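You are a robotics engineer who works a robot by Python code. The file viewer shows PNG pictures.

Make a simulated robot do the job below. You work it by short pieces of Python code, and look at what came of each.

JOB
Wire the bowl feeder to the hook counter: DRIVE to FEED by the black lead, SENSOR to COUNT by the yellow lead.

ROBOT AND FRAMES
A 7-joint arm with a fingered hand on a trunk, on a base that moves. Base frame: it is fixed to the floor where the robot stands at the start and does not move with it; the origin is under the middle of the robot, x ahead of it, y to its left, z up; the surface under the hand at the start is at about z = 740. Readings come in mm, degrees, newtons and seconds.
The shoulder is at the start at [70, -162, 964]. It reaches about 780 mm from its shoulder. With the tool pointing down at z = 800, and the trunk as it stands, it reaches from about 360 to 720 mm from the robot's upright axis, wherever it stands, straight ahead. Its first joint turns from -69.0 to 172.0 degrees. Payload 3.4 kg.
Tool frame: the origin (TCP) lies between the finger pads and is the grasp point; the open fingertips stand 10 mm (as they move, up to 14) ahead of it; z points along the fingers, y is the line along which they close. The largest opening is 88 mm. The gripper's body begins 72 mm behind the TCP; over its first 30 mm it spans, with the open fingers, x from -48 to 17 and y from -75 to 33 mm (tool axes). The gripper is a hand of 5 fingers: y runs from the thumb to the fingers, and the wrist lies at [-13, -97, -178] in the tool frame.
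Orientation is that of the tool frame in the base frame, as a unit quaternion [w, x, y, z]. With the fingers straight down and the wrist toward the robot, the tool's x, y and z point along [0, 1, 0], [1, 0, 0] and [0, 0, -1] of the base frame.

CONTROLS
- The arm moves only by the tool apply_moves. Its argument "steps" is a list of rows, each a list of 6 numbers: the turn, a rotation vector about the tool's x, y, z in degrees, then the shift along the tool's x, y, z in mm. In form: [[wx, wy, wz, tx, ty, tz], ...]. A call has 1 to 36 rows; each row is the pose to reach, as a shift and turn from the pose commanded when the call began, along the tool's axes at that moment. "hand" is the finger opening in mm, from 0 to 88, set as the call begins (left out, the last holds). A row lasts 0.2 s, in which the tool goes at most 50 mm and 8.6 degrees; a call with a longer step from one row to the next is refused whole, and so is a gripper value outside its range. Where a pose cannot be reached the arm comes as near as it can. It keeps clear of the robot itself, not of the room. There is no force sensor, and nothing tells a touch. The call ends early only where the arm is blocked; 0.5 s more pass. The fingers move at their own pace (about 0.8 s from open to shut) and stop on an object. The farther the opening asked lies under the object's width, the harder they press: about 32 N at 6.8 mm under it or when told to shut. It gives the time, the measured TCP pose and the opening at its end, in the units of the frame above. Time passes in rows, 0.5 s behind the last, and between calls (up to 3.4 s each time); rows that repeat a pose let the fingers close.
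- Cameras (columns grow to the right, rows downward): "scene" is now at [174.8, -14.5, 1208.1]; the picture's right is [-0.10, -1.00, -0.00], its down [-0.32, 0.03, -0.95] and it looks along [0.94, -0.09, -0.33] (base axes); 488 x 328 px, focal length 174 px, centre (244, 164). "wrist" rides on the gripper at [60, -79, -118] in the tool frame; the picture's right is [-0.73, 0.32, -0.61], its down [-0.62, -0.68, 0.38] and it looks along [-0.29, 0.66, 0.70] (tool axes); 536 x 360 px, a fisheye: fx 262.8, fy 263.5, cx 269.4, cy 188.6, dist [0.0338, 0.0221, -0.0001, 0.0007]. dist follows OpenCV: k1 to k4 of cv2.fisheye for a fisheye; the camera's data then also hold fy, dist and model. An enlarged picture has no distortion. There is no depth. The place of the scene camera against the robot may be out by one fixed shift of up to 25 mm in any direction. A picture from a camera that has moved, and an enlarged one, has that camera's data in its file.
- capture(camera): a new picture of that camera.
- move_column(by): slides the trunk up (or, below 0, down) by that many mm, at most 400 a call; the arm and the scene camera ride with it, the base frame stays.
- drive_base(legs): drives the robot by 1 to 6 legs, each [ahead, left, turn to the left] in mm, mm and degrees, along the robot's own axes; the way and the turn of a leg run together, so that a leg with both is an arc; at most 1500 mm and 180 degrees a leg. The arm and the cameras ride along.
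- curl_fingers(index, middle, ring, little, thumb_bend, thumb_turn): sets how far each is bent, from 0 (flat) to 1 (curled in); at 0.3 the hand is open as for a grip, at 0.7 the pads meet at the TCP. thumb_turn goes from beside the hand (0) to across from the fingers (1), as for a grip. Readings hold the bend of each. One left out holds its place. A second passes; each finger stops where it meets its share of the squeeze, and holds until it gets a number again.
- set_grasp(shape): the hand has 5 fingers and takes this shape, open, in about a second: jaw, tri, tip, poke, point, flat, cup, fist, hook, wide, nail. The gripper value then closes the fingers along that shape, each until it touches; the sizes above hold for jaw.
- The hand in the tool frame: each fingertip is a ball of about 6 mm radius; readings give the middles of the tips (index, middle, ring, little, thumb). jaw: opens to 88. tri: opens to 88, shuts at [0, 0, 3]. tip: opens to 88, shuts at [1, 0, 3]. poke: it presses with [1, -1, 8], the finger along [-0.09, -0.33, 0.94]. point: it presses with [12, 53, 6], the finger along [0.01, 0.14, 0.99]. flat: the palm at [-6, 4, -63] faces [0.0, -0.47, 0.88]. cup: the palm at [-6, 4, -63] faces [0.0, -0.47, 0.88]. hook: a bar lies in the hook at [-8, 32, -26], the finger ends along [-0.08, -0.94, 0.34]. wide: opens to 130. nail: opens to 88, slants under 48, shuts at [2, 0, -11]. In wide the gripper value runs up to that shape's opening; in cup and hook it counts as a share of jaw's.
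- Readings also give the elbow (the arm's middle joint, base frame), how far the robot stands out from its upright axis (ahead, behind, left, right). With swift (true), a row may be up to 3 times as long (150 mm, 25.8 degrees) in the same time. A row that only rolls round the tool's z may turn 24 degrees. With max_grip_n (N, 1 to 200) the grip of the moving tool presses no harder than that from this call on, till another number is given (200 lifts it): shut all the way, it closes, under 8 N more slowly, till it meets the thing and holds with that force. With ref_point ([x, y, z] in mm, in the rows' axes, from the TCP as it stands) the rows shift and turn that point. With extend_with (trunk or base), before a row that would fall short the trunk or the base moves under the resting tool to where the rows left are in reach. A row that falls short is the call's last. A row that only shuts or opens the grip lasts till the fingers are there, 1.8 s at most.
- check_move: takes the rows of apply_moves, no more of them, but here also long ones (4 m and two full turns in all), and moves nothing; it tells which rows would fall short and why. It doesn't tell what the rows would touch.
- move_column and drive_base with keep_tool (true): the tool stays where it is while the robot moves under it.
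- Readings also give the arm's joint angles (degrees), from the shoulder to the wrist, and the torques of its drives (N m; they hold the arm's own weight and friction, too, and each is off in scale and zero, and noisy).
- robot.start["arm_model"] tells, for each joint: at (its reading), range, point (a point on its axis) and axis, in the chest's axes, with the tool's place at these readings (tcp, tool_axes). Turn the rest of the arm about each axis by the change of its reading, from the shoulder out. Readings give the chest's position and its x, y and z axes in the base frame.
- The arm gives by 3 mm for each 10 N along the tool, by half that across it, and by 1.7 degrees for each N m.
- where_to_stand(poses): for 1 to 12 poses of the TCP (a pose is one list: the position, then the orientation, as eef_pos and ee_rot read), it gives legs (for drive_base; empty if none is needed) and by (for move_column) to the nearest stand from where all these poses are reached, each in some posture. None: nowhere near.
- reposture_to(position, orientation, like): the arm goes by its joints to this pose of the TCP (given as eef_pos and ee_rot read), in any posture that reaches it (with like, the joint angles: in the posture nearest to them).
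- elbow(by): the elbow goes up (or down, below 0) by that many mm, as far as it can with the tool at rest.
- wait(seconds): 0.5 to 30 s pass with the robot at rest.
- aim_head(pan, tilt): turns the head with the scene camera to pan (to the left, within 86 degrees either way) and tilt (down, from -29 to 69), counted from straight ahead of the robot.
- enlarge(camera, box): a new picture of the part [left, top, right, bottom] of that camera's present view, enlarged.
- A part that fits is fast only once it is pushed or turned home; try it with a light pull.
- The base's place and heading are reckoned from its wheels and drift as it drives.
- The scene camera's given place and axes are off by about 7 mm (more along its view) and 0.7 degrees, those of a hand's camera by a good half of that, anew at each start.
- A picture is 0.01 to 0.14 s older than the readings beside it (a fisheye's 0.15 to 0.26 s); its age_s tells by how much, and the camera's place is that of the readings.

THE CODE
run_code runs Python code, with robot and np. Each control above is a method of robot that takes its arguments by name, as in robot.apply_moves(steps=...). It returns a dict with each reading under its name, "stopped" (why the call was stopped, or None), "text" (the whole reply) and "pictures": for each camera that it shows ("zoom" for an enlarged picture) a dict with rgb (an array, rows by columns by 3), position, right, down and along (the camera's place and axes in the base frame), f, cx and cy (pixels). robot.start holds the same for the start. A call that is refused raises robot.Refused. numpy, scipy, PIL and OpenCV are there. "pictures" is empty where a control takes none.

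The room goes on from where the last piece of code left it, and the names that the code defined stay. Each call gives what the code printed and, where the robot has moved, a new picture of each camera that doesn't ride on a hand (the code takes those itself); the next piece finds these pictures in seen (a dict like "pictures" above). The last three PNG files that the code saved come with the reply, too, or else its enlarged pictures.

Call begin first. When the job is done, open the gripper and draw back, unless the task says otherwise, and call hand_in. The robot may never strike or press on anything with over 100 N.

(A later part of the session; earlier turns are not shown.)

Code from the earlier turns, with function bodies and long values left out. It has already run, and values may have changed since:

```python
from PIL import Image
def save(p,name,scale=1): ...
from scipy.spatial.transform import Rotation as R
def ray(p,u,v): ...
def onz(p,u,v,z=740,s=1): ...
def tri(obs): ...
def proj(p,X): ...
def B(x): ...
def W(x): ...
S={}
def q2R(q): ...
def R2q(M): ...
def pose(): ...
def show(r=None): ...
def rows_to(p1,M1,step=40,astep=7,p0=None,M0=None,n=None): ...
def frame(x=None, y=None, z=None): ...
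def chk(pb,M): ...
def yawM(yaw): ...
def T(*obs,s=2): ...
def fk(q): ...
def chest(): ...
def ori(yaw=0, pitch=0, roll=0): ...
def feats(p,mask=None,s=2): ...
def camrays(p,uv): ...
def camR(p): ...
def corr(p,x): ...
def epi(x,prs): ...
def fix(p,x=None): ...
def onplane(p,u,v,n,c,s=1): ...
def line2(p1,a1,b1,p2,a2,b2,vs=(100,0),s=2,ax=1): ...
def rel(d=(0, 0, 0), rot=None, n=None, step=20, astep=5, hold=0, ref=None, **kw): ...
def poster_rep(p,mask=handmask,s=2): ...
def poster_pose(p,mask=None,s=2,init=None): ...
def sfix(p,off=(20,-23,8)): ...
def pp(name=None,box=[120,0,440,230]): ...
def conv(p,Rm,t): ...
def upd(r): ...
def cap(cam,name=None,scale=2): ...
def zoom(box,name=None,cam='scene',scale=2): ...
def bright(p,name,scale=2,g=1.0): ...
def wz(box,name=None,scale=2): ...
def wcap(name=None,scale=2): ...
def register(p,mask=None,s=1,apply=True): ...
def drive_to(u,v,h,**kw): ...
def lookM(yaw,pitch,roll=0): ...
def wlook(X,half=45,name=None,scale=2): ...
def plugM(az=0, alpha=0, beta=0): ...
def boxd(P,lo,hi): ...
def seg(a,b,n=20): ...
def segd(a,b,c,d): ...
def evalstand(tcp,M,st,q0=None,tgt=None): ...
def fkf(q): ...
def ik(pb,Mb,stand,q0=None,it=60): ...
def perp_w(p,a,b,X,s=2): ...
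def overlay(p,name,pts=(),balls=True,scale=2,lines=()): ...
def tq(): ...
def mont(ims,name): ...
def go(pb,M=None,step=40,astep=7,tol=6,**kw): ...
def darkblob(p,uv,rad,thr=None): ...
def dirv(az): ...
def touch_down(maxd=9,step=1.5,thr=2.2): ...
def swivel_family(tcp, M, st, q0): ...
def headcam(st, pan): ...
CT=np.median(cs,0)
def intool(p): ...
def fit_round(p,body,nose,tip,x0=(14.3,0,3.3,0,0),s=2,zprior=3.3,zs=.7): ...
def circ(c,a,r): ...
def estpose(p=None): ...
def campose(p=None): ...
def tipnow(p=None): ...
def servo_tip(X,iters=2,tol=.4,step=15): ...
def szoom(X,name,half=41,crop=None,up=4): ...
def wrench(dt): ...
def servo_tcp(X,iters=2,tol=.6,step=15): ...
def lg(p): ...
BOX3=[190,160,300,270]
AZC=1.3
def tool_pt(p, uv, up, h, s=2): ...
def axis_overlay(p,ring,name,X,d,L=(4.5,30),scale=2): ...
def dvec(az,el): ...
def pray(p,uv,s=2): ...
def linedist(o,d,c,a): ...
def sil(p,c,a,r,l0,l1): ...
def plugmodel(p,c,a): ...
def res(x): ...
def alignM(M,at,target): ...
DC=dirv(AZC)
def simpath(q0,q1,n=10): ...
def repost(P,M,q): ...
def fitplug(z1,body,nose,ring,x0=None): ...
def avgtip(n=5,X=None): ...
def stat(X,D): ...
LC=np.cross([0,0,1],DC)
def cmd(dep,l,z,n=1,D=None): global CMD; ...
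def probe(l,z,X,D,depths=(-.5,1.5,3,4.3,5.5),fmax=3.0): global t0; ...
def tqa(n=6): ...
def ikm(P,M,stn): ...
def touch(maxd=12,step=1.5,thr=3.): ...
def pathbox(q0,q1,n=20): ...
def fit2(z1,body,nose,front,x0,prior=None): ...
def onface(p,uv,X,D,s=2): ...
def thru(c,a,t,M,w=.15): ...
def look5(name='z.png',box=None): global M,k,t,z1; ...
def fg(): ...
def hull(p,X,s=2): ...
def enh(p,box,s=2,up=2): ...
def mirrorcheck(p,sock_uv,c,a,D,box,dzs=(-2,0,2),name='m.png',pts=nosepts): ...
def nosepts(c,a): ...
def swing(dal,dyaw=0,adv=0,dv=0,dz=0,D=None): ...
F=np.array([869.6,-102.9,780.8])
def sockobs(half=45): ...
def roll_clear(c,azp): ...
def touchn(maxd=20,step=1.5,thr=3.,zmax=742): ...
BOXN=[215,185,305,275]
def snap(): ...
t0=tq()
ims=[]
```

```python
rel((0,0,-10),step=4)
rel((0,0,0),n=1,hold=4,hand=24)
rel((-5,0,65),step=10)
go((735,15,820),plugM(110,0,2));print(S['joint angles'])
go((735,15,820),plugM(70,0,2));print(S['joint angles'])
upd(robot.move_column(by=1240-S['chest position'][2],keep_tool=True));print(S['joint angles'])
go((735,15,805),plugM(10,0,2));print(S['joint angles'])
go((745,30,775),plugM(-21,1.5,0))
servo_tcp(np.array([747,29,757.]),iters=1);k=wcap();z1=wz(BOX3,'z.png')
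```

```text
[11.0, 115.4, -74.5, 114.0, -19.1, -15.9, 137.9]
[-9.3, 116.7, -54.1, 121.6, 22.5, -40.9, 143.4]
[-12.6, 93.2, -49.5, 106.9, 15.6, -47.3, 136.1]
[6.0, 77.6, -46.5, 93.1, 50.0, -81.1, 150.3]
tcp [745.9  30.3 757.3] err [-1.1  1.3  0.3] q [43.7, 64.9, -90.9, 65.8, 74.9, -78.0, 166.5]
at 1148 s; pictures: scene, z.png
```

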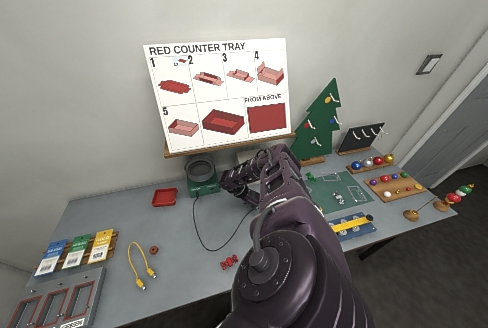

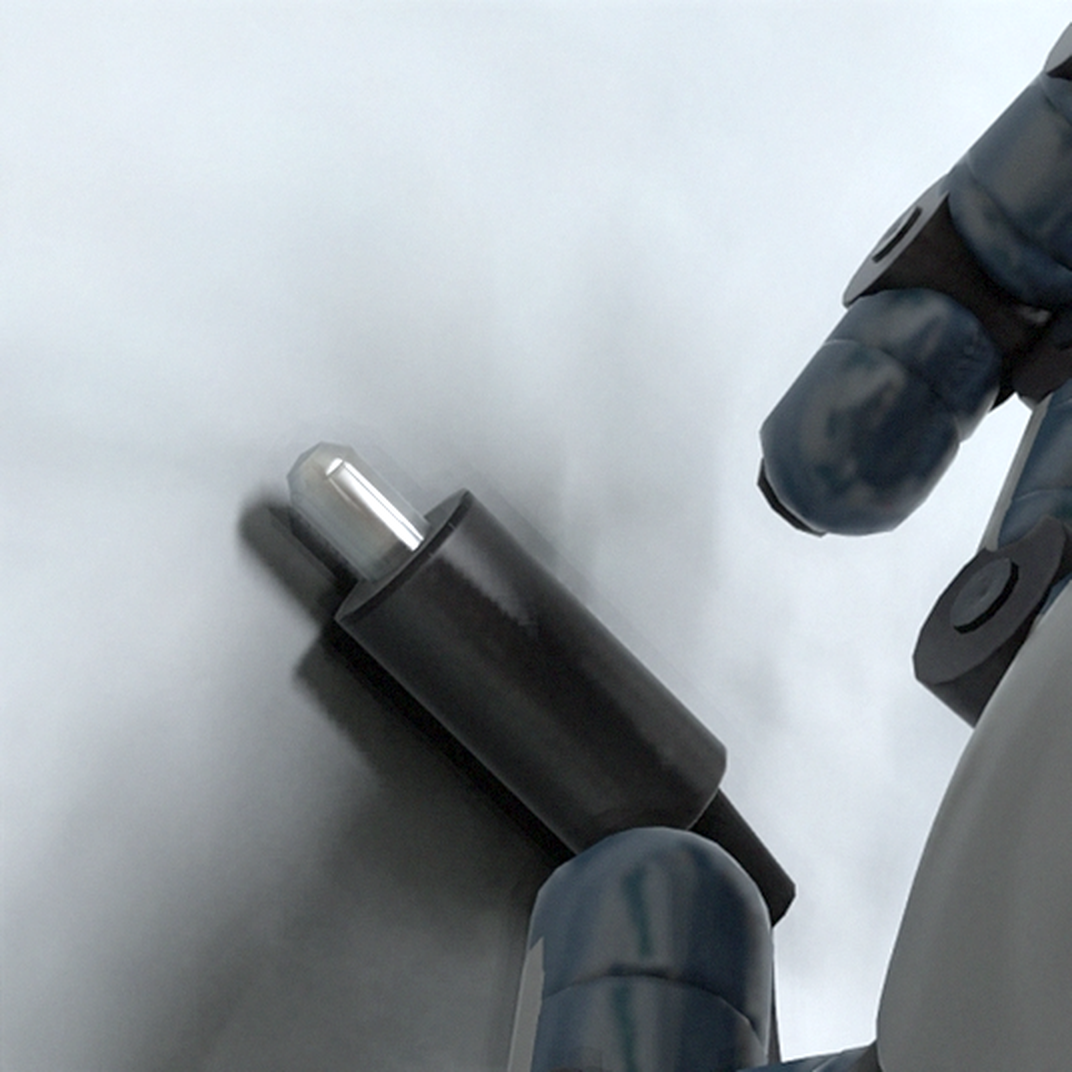

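```python
b=onz(z1,403,555,747,2);a2=(onz(z1,724,748,747,2)+onz(z1,604,878,747,2))/2
azp=np.degrees(np.arctan2(*(b-a2)[[1,0]]));d=dirv(azp);print(b,azp)
Mg=plugM(azp+3,0,0);P=b-12.5*d-Mg@[2,0,0];P[2]=746;print('cam',P+Mg@CT)
go(P+[0,0,6],Mg);servo_tcp(P,step=6);rel((0,0,-5),n=2);print(touchn(thr=4,step=1.3,maxd=12,zmax=737.5))
rel((0,0,0),n=1,hold=5,hand=0,max_grip_n=6);fg()
rel((0,0,10),step=4);fg();ims=[];snap()
go((765,-30,745),plugM(-8,3,0),step=8,astep=4)
go((797,-95,744),plugM(12,6,0),step=8,astep=4);snap()
rel((0,0,-4),n=1);print(touchn(thr=4,step=1.2,maxd=10,zmax=737.5));t0=tq()
for i in range(3):
    p,M=pose();rv=R.from_matrix(plugM(12,6+5*(i+1),0)@plugM(12,6+5*i,0).T).as_rotvec(degrees=True)
    rel((0,0,0),rot=rv,ref=p+M@[2,0,-11],astep=2.5);Fw=wrench(tq()-t0);print(6+5*(i+1),Fw.round(1),S['joint angles'],pose()[0].round(1))
    if Fw[2]>8: break
print(touchn(thr=2,step=1,maxd=3,zmax=737.5));snap()
mont(ims,'m.png');k=wcap();z1=wz(BOXN,'z.png')
```

```text
[760.9  16.6 747. ] -29.603946969138722
cam [837.3  66.5 869.2]
tcp [747.4  22.1 745.6] err [-0.9 -1.5 -0.4] q [44.9, 62.6, -94.3, 58.1, 82.1, -76.2, 163.7]
[(739.8, 1.3), (737.9, 0.5), (736.1, 0.6), (735.7, 1.7), (735.0, 2.9), (734.7, 6.3)]
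True
[3.3, 9.6, -11.7] [-6.7, -3.1, -44.7] [1.7, -12.4, -12.1] 10.5 [43.5, 60.4, -94.0, 54.3, 82.5, -75.0, 162.2]
[2.9, 9.3, -10.8] [-7.1, -1.5, -49.1] [1.7, -12.4, -12.1] 8.8 [44.3, 62.3, -93.8, 57.5, 81.9, -75.9, 163.4]
[2.9, 9.3, -10.8] [-7.1, -1.5, -49.1] [1.7, -12.4, -12.1] 8.8 [44.3, 62.3, -93.8, 57.5, 81.9, -75.9, 163.4]
[2.9, 9.3, -10.8] [-7.1, -1.5, -49.1] [1.7, -12.4, -12.1] 8.6 [36.1, 72.7, -100.5, 60.1, 59.0, -46.0, 147.0]
[(741.5, 3.4), (738.4, 1.7), (738.7, 3.8), (736.0, 4.4)]
True
11 [ 2.2 -2.1 -4.3] [33.5, 71.8, -100.4, 60.8, 51.7, -43.2, 157.8] [798.1 -93.6 736.1]
16 [ 2.1 -1.2 -2.7] [31.6, 72.7, -100.0, 63.7, 43.3, -42.0, 168.8] [800.3 -92.2 735.5]
21 [ 4.8 -3.1 -9.8] [16.7, 73.6, -80.3, 66.5, 33.0, -44.9, 173.8] [800.6 -91.7 737.3]
[(736.0, 1.3), (735.9, 2.2)]
True
[2.5, 9.1, -10.3] [-7.1, -1.5, -49.1] [2.4, -11.4, -12.3] 8.3 [16.3, 73.4, -79.9, 66.2, 32.8, -44.7, 173.9]
at 1171 s; pictures: scene, m.png, z.png
```

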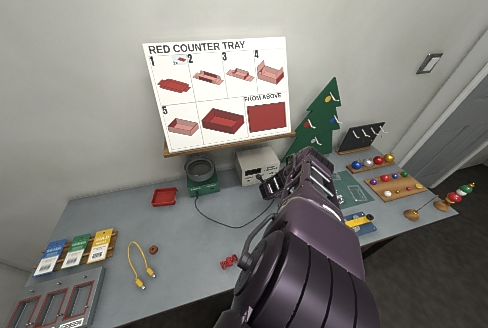

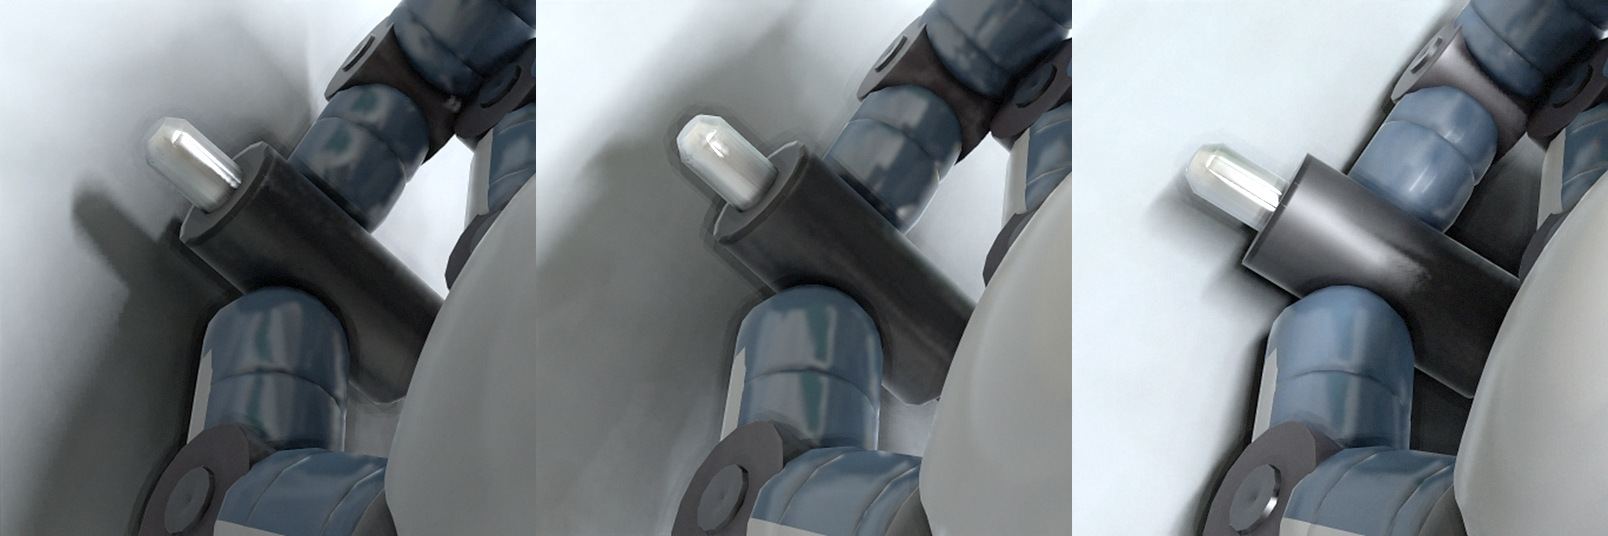

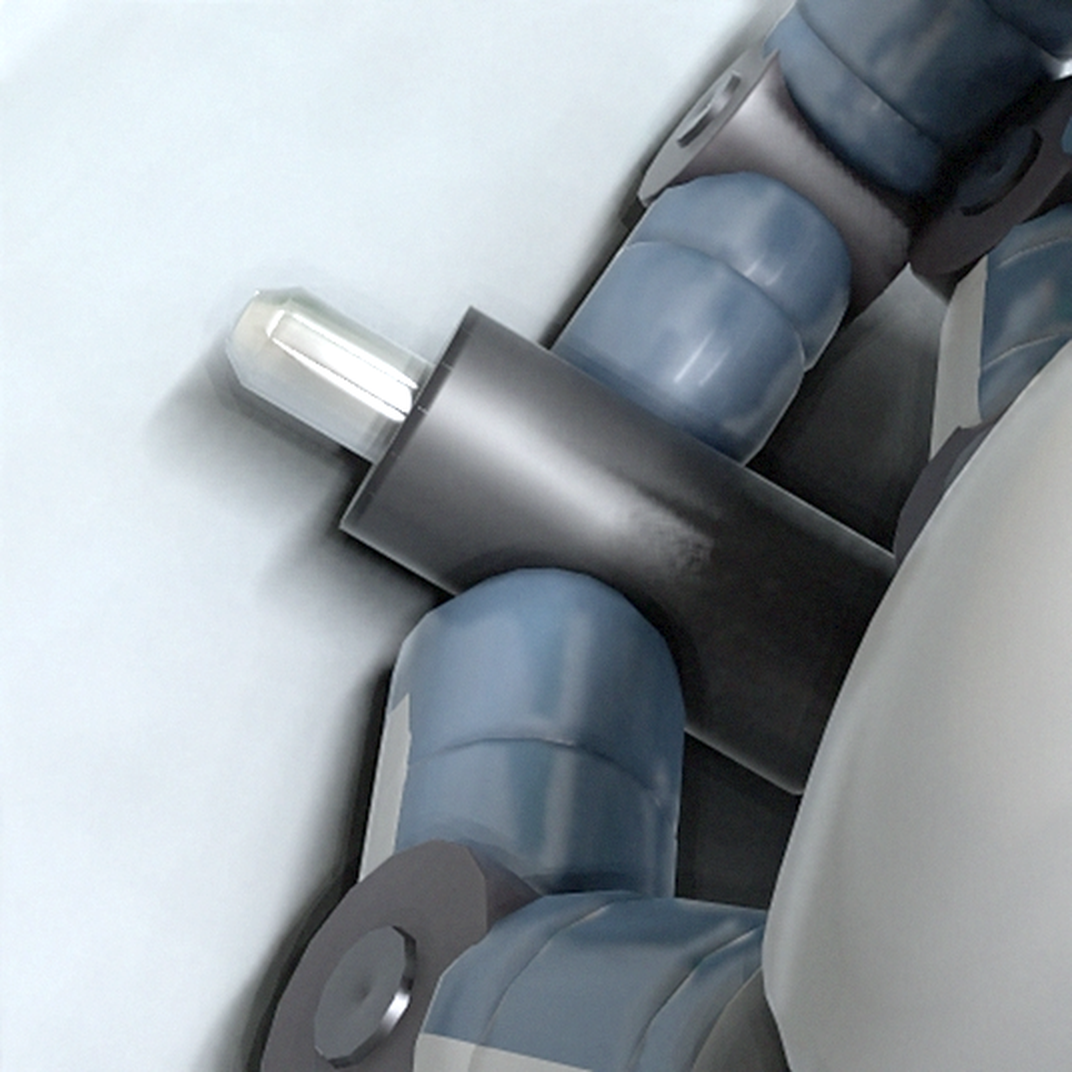

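```python
t,M=campose(k);c0=onz(z1,406,416,747.5,2);print(c0)
args=([(342,528),(456,596),(688,731),(790,790),(472,308),(746,466),(892,554)],[(243,385),(370,461),(302,288),(432,363)],[(342,522),(371,462),(402,410),(432,365),(469,308)])
CF,AT_=fit2(z1,*args,np.r_[c0,10,0])
CF,AT_=fit2(z1,*args,np.r_[c0,10,0],lambda c,a,t,M:[(c[2]-747.5)*.1,a[2]*5])
TIP=CF+8.6*AT_
rel((3,0,12),step=4);fg()
Mi=alignM(plugM(4,21,4),AT_,dvec(AZC+2,-1));print(Mi.round(3).tolist())
qq,e,_,m=ik(F-12*DC-Mi@TIP,Mi,(190.3,188.6,45.8,S['chest position'][2]),it=14);print(qq.round(0),e,m)
go(F-30*DC-Mi@TIP,Mi,step=5,astep=2.5);fg()
go(F-12*DC-Mi@TIP,Mi,step=5,astep=2.5);fg()
BOXM=[200,165,300,265]
k=wcap();z1=wz(BOXM);t,M=campose(k);overlay(z1,'z.png',[F],balls=False,lines=plugmodel(z1,t+M@CF,M@AT_)[:2])
```

```text
[811.  -91.1 747.5]
fit [811.0, -89.1, 750.7, 9.3, 3.3] res 0.1 tool [15.5, -1.6, -11.1] [0.951, 0.041, 0.305]
fit [811.2, -89.8, 749.5, 8.6, 2.2] res 0.2 tool [15.1, -0.9, -10.0] [0.945, 0.053, 0.322]
[2.5, 9.1, -10.3] [-7.1, -1.5, -49.1] [2.4, -11.4, -12.3] 8.1 [16.1, 75.4, -79.0, 68.7, 33.2, -45.6, 173.3]
[[0.948, 0.109, 0.3], [0.081, -0.991, 0.102], [0.309, -0.072, -0.948]]
[ 21.  74. -76.  56.  54. -42. 151.] 3.1776437161565096e-13 21.05336623137751
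[2.5, 9.1, -10.3] [-7.1, -1.5, -49.1] [2.4, -11.4, -12.3] 8.1 [18.8, 77.6, -77.2, 64.2, 49.3, -43.3, 159.3]
[2.5, 9.1, -10.3] [-7.1, -1.5, -49.1] [2.2, -12.0, -11.8] 8.1 [20.9, 74.6, -76.0, 56.8, 52.9, -42.7, 152.0]
at 1178 s; pictures: scene, z.png
```

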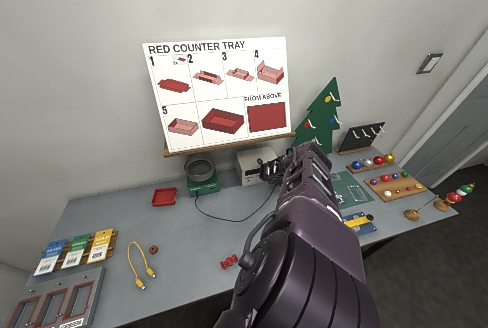

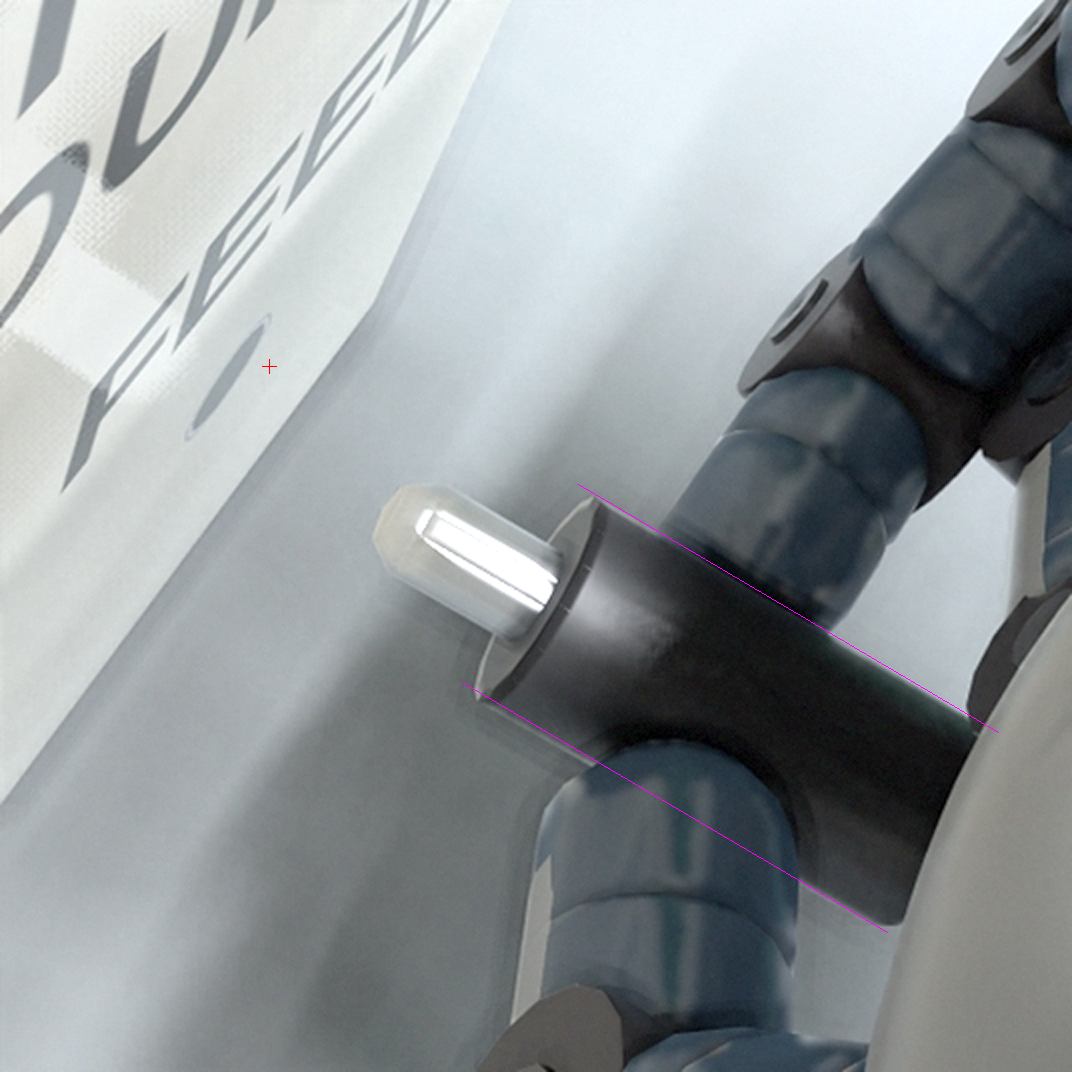

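```python
c0=t+M@CF
args=([(480,701),(596,768),(885,922),(602,502),(830,629),(975,712)],[(386,571),(505,638),(438,486),(558,553)],[(478,690),(491,637),(549,537),(589,498),(502,692),(547,634),(583,570),(603,517)])
CF,AT_=fit2(z1,*args,np.r_[c0,4,10])
TIP=CF+8.6*AT_;Fo=onz(z1,229,377,780.8,2);print(TIP,t+M@TIP,Fo,'cam',z1['position'])
overlay(z1,'z.png',balls=False,lines=plugmodel(z1,t+M@CF,M@AT_))
```

```text
fit [851.5, -100.6, 780.3, 10.1, 8.8] res 0.2 tool [15.2, -3.0, -12.8] [0.983, -0.076, 0.166]
[ 23.7  -3.6 -11.3] [859.9 -99.1 781.6] [ 870.8 -101.   780.8] cam [852.7 -33.4 904.3]
at 1178 s; pictures: z.png
```

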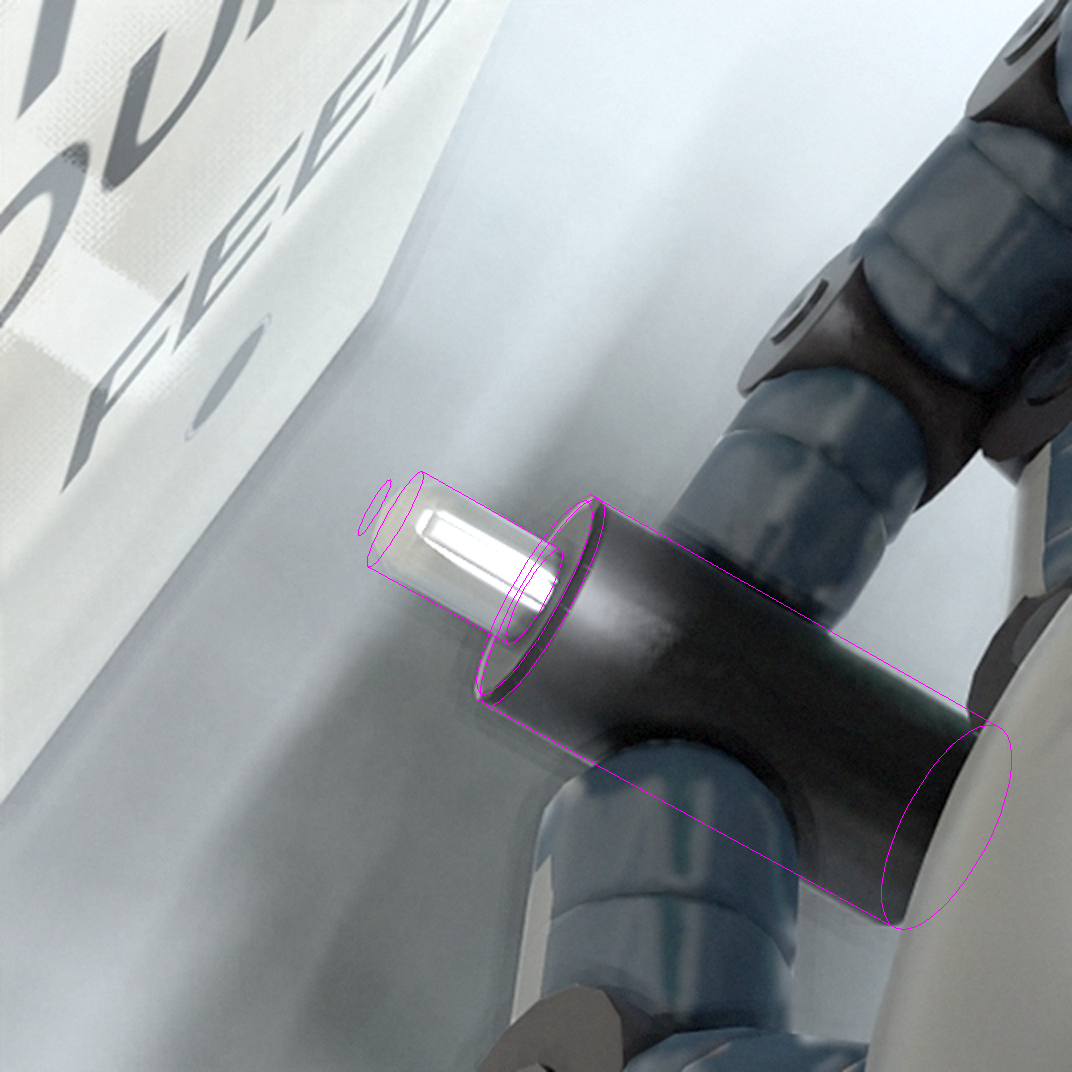

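```python
Rr=R.from_rotvec(DC*np.radians(8)).as_matrix()@R.from_rotvec(-LC*np.radians(10)).as_matrix()
print((Rr@M).round(2).tolist())
qq,e,_,m=ik(F-5*DC-Rr@M@TIP,Rr@M,(190.3,188.6,45.8,S['chest position'][2]),it=14);print(qq.round(0),e,m)
rel(Fo-6*DC-(t+Rr@M@TIP)-(Rr@M@TIP-M@TIP)*0,rot=R.from_matrix(Rr).as_rotvec(degrees=True),step=4,astep=2.5);fg()
BOX5=[215,180,285,250];t0=tq();look5()
```

```text
[[0.88, 0.12, 0.46], [0.02, -0.97, 0.23], [0.47, -0.19, -0.86]]
[ 13.  74. -71.  55.  44. -30. 168.] 1.4293040022357853e-12 4.309579633203498
[2.5, 9.1, -10.3] [-7.1, -1.5, -49.1] [2.2, -11.5, -11.0] 7.4 [14.3, 75.7, -74.3, 58.2, 42.5, -30.5, 171.5]
tip-F [-6.5  0.   2.6] F [-1.9  1.3  2.3] [2.5, 9.1, -10.3] [2.2, -11.5, -11.0] 7.5
at 1182 s; pictures: scene, z.png
```

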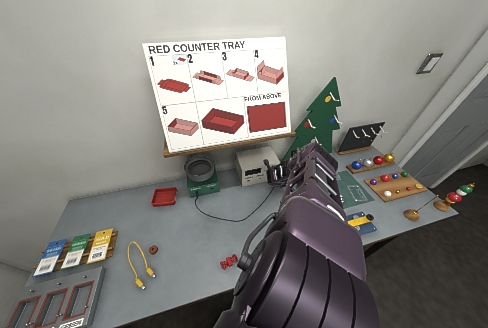

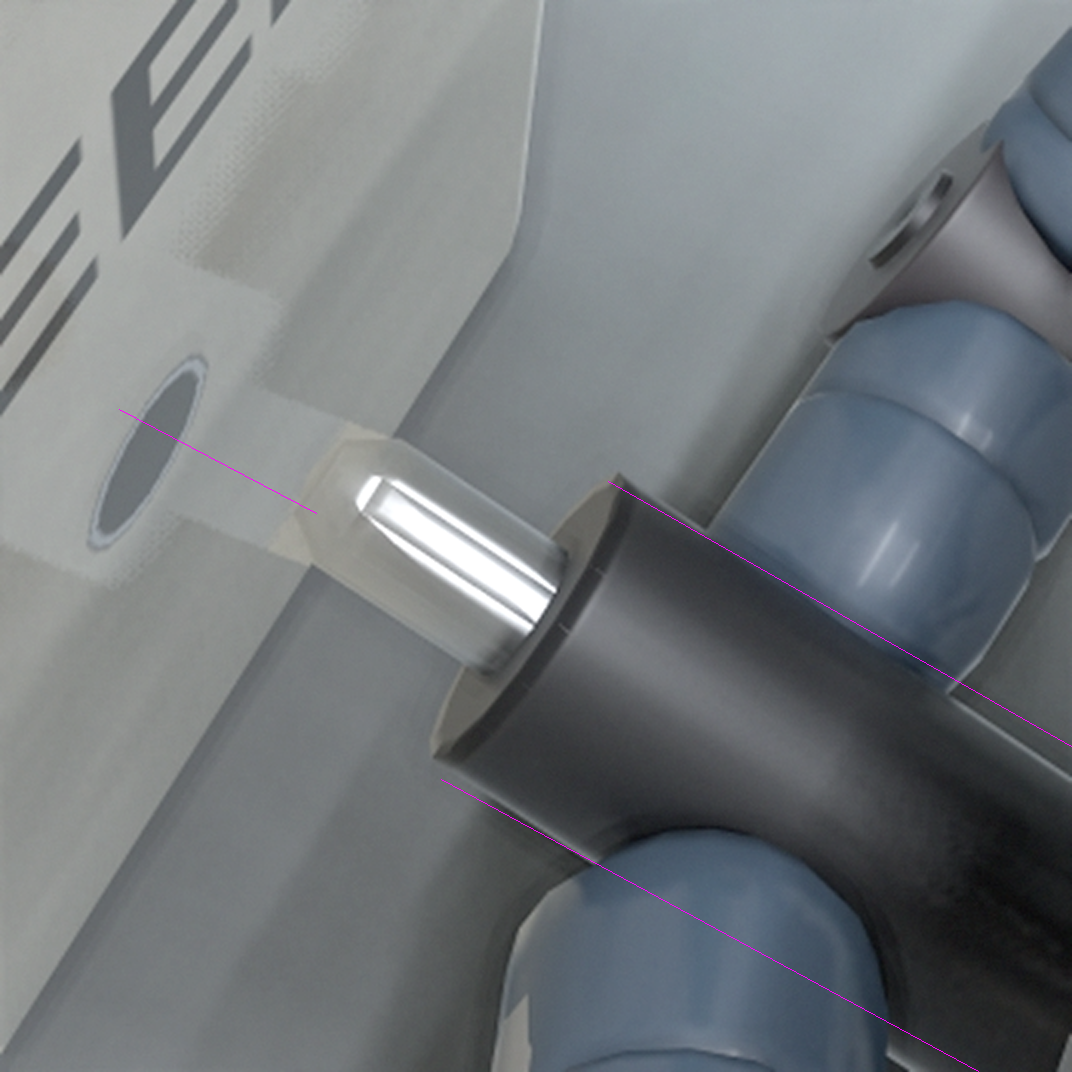

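```python
c0=t+M@CF
args=([(433,759),(594,863),(888,1052),(621,474),(712,530),(950,692),(1068,775)],[(312,566),(480,672),(402,440),(570,551)],[(432,745),(462,668),(553,537),(612,474),(462,742),(530,680),(595,580),(626,510)])
CF,AT_=fit2(z1,*args,np.r_[c0,5,18]);TIP=CF+8.6*AT_
Fo=onz(z1,148,453,(t+M@TIP)[2],2);e=t+M@TIP-Fo;print(TIP,Fo,'gap',-e@DC,'left',e@LC)
rel((-e@DC-3.3)*DC-(e@LC)*LC,n=2);look5()
Image.fromarray(enh(z1,[0,280,520,680])).save('m.png')
```

```text
fit [855.4, -104.2, 781.4, 2.7, 20.0] res 0.3 tool [15.9, -2.9, -13.5] [0.989, -0.0, 0.146]
[ 24.4  -2.9 -12.2] [ 869.1 -101.4  784.4] gap 5.670745468756933 left -2.2369720789630287
tip-F [-3.7  1.7  1.5] F [-2.4  1.5  2.4] [2.5, 9.1, -10.3] [3.7, -11.4, -11.5] 7.9
at 1187 s; pictures: scene, z.png, m.png
```

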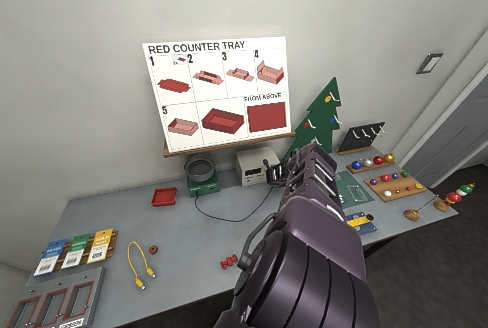

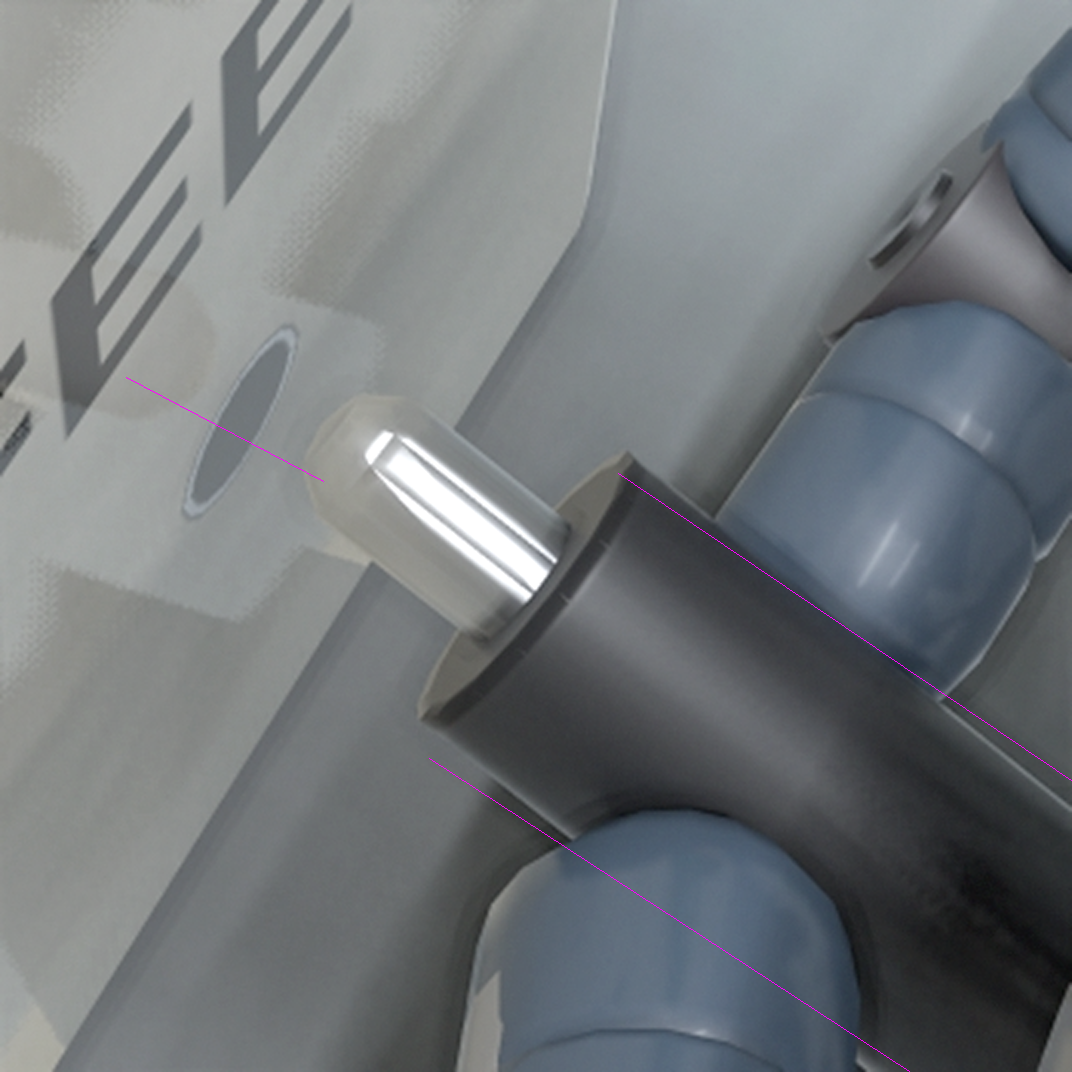

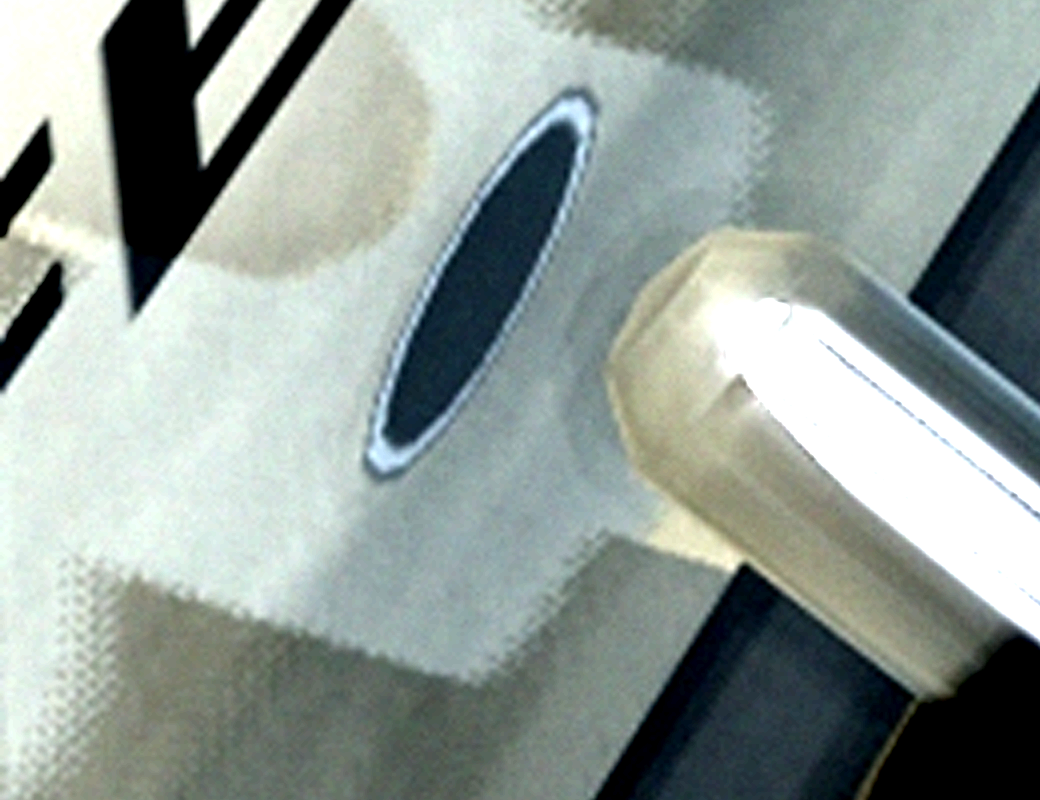

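```python
c0=t+M@CF
args=([(421,718),(572,838),(858,1058),(631,455),(718,519),(942,700),(1068,806)],[(320,513),(470,628),(412,402),(572,525)],[(419,704),(455,633),(560,508),(622,454),(450,712),(524,655),(595,560),(634,490)])
CF,AT_=fit2(z1,*args,np.r_[c0,-2,20]);TIP=CF+8.6*AT_;print(TIP,t+M@TIP)
mirrorcheck(z1,(241,422),t+M@CF,M@AT_,DC,[0,220,520,580],dzs=(-3,0,3))
```

```text
fit [858.6, -102.8, 779.0, -1.4, 22.7] res 0.23 tool [16.3, -1.5, -13.1] [0.995, 0.057, 0.085]
[ 24.9  -1.  -12.4] [ 866.5 -103.   782.3]
tip above socket by -3 -> gap 1.9 left -2.6
tip above socket by 0 -> gap 2.7 left -1.4
tip above socket by 3 -> gap 3.4 left -0.2
at 1187 s; pictures: m.png
```

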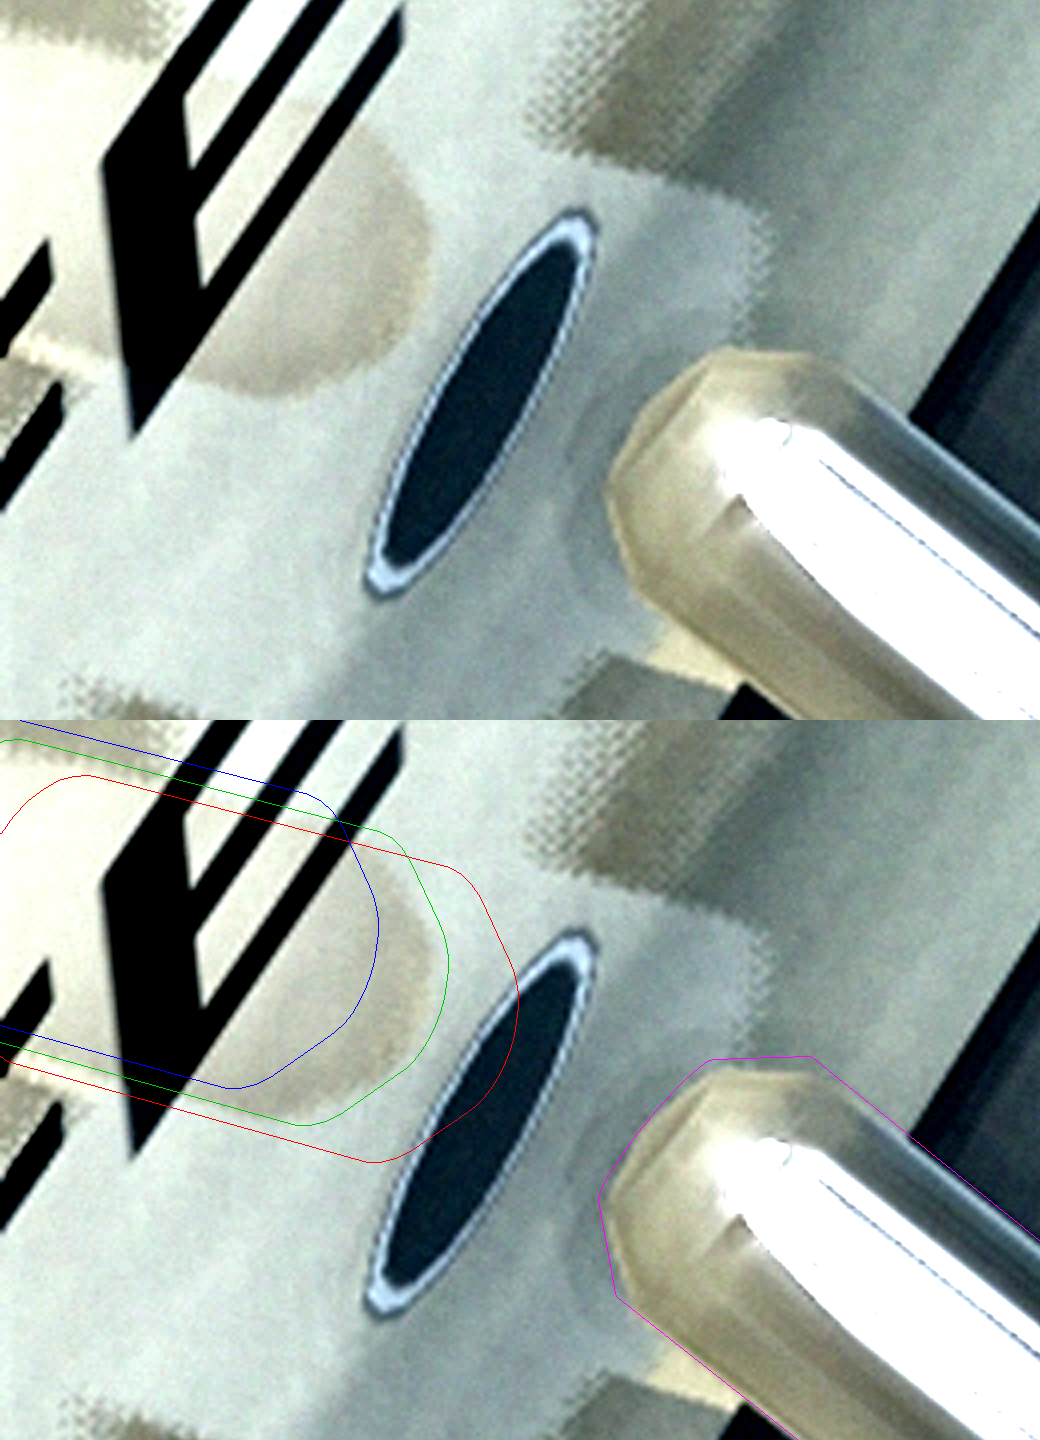

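```python
F=np.array([869.6,-101.9,781.7])
rel(-12*DC,n=2)
Mi=alignM(plugM(5,3,0),np.array([.998,.06,0.02]),dvec(AZC+1,3));print(Mi.round(3).tolist())
go(F-32*DC-Mi@TIP,Mi,step=6,astep=3);fg()
zA=wz(BOXN);upd(robot.wait(seconds=5));fg()
k=wcap();z1=wz(BOXN,'z.png');t,M=campose(k);mont([zA['rgb'],z1['rgb']],'m.png')
w=wlook(F,half=45,name='w.png');print(w['position'])
```

```text
[[0.992, 0.1, 0.072], [0.1, -0.995, 0.005], [0.072, 0.002, -0.997]]
[2.5, 9.1, -10.3] [-7.1, -1.5, -49.1] [2.6, -12.2, -11.3] 7.8 [20.9, 72.3, -68.4, 53.8, 59.2, -57.5, 133.2]
[3.2, 8.8, -9.4] [-7.1, -1.5, -49.1] [2.6, -12.2, -11.3] 7.2 [20.9, 72.2, -68.4, 53.8, 59.1, -57.4, 133.3]
[860.8 -22.8 893.8]
at 1196 s; pictures: scene, z.png, m.png, w.png
```

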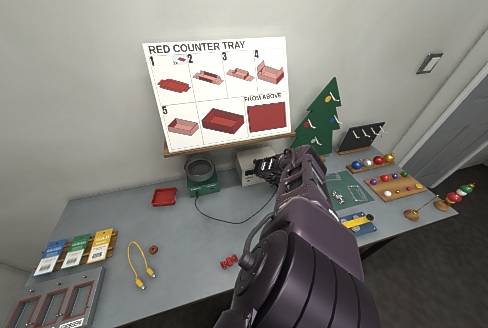

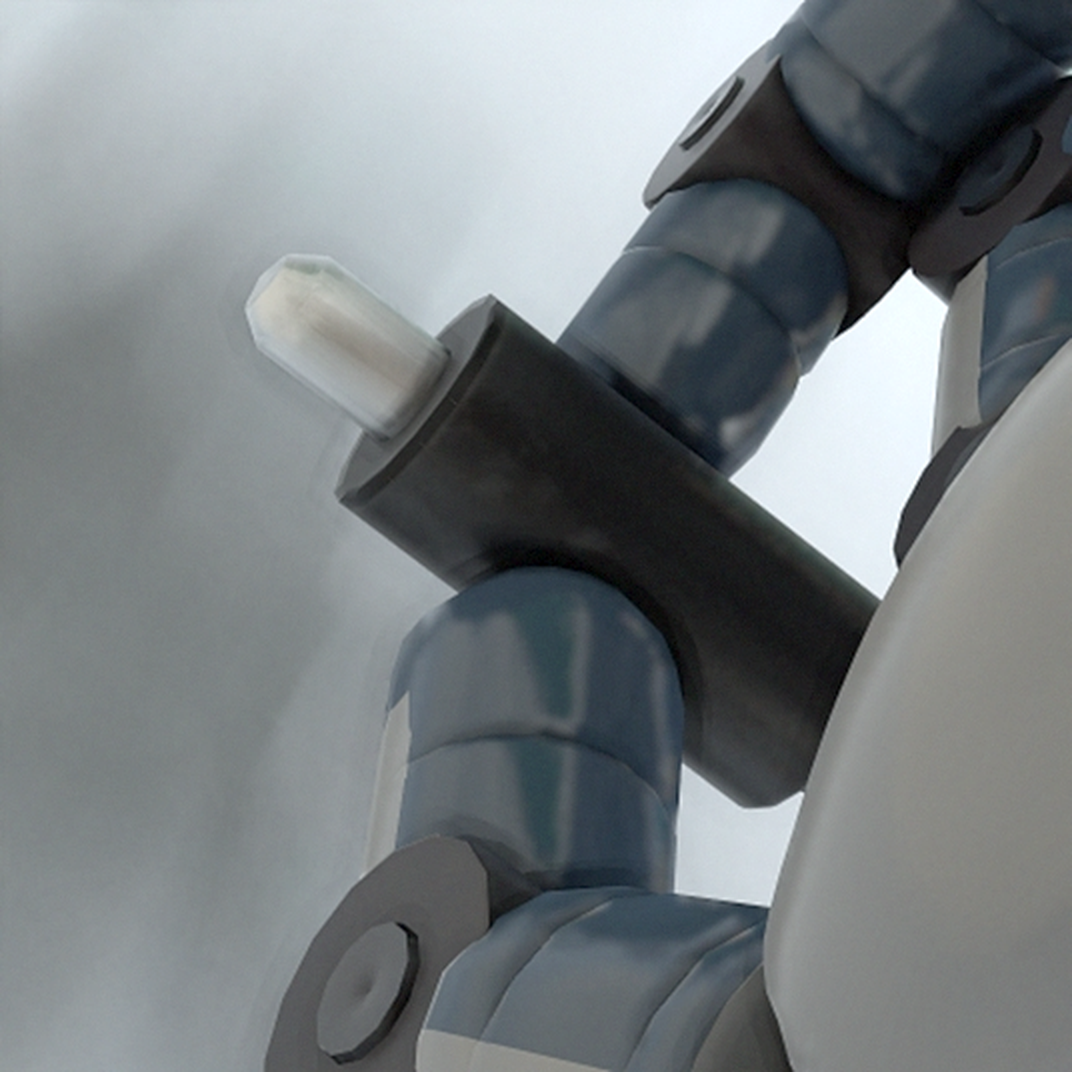

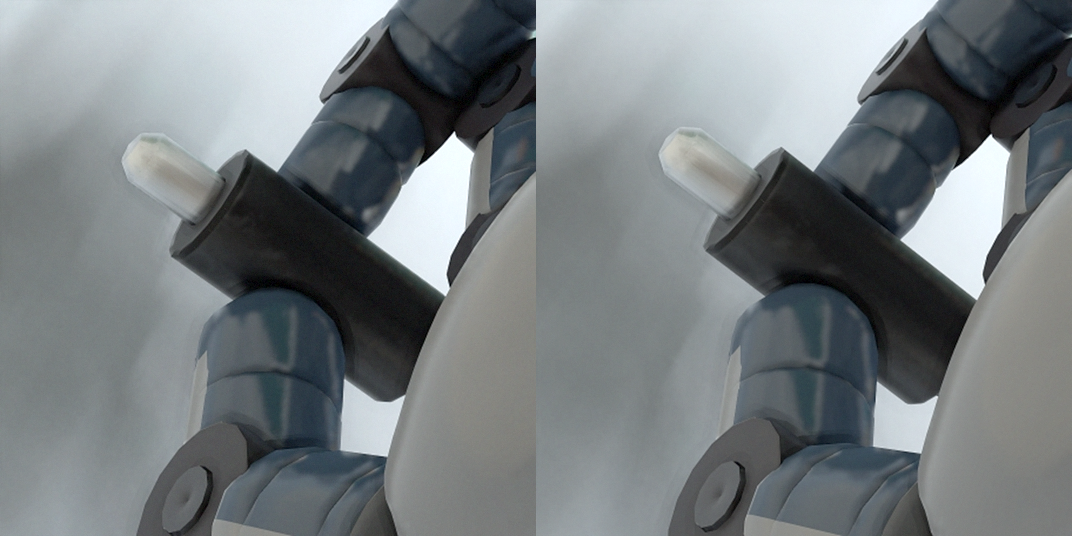

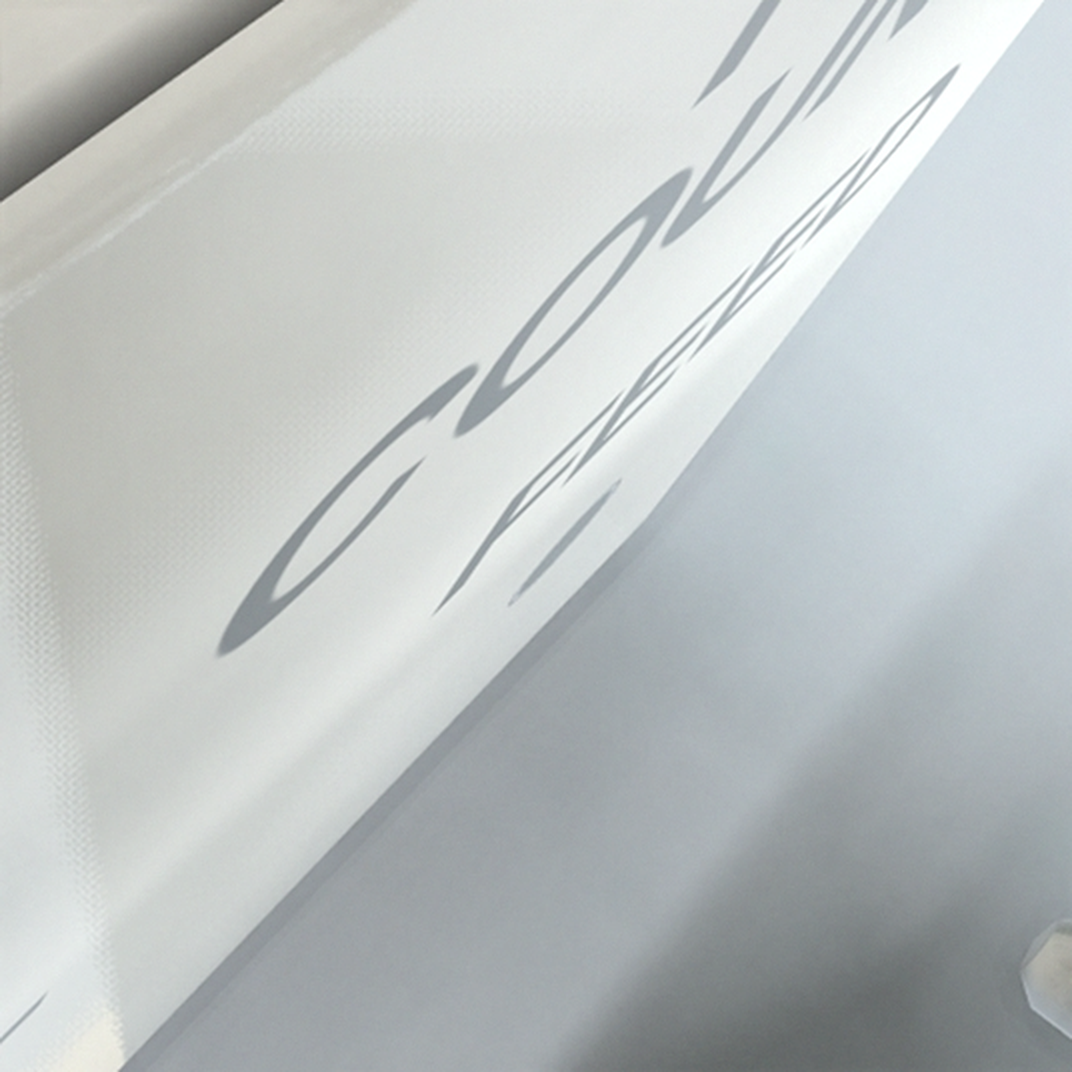

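```python
c0=t+M@CF
args=([(339,500),(457,591),(684,763),(742,804),(497,299),(556,344),(730,477),(879,601)],[(259,347),(375,435),(328,258),(446,348)],[(336,487),(361,430),(437,336),(487,295),(362,496),(421,442),(471,381),(498,326)])
CF,AT_=fit2(z1,*args,np.r_[c0,0,3]);TIP=CF+8.5*AT_;print(TIP,t+M@TIP)
Fo=onz(w,566,541,781.7,2);e=t+M@TIP-Fo;print(Fo,'gap',-e@DC,'left',e@LC,'up',e[2])
```

```text
fit [832.2, -103.9, 780.2, 3.8, 0.2] res 0.15 tool [15.6, -1.1, -12.1] [0.997, 0.031, 0.071]
[ 24.1  -0.8 -11.5] [ 840.7 -103.3  780.2]
[ 870.5 -102.   781.7] gap 29.910610016396852 left -0.641893023318152 up -1.5007473821167423
at 1196 s; pictures: none, as the robot has not moved
```

```python
swing(-2,-.5,adv=7,dv=.7,dz=1.5);fg()
k=wcap();t,M=campose(k);z1=wz([170,140,290,260]);overlay(z1,'z.png',balls=False,lines=[[t+M@TIP,t+M@TIP+30*DC]]+plugmodel(z1,t+M@CF,M@AT_)[:4]);print(t+M@TIP-F,M@AT_,pose()[0]+pose()[1]@TIP-F,z1['position'])
```

```text
[3.2, 8.8, -9.4] [-7.1, -1.5, -49.1] [3.6, -12.2, -12.6] 7.5 [21.3, 71.6, -68.1, 52.6, 58.1, -56.6, 134.7]
[-23.4   1.1  -1.2] [1.  0.1 0. ] [-23.5   1.4   0.8] [863.1 -21.  895.1]
at 1197 s; pictures: scene, z.png
```

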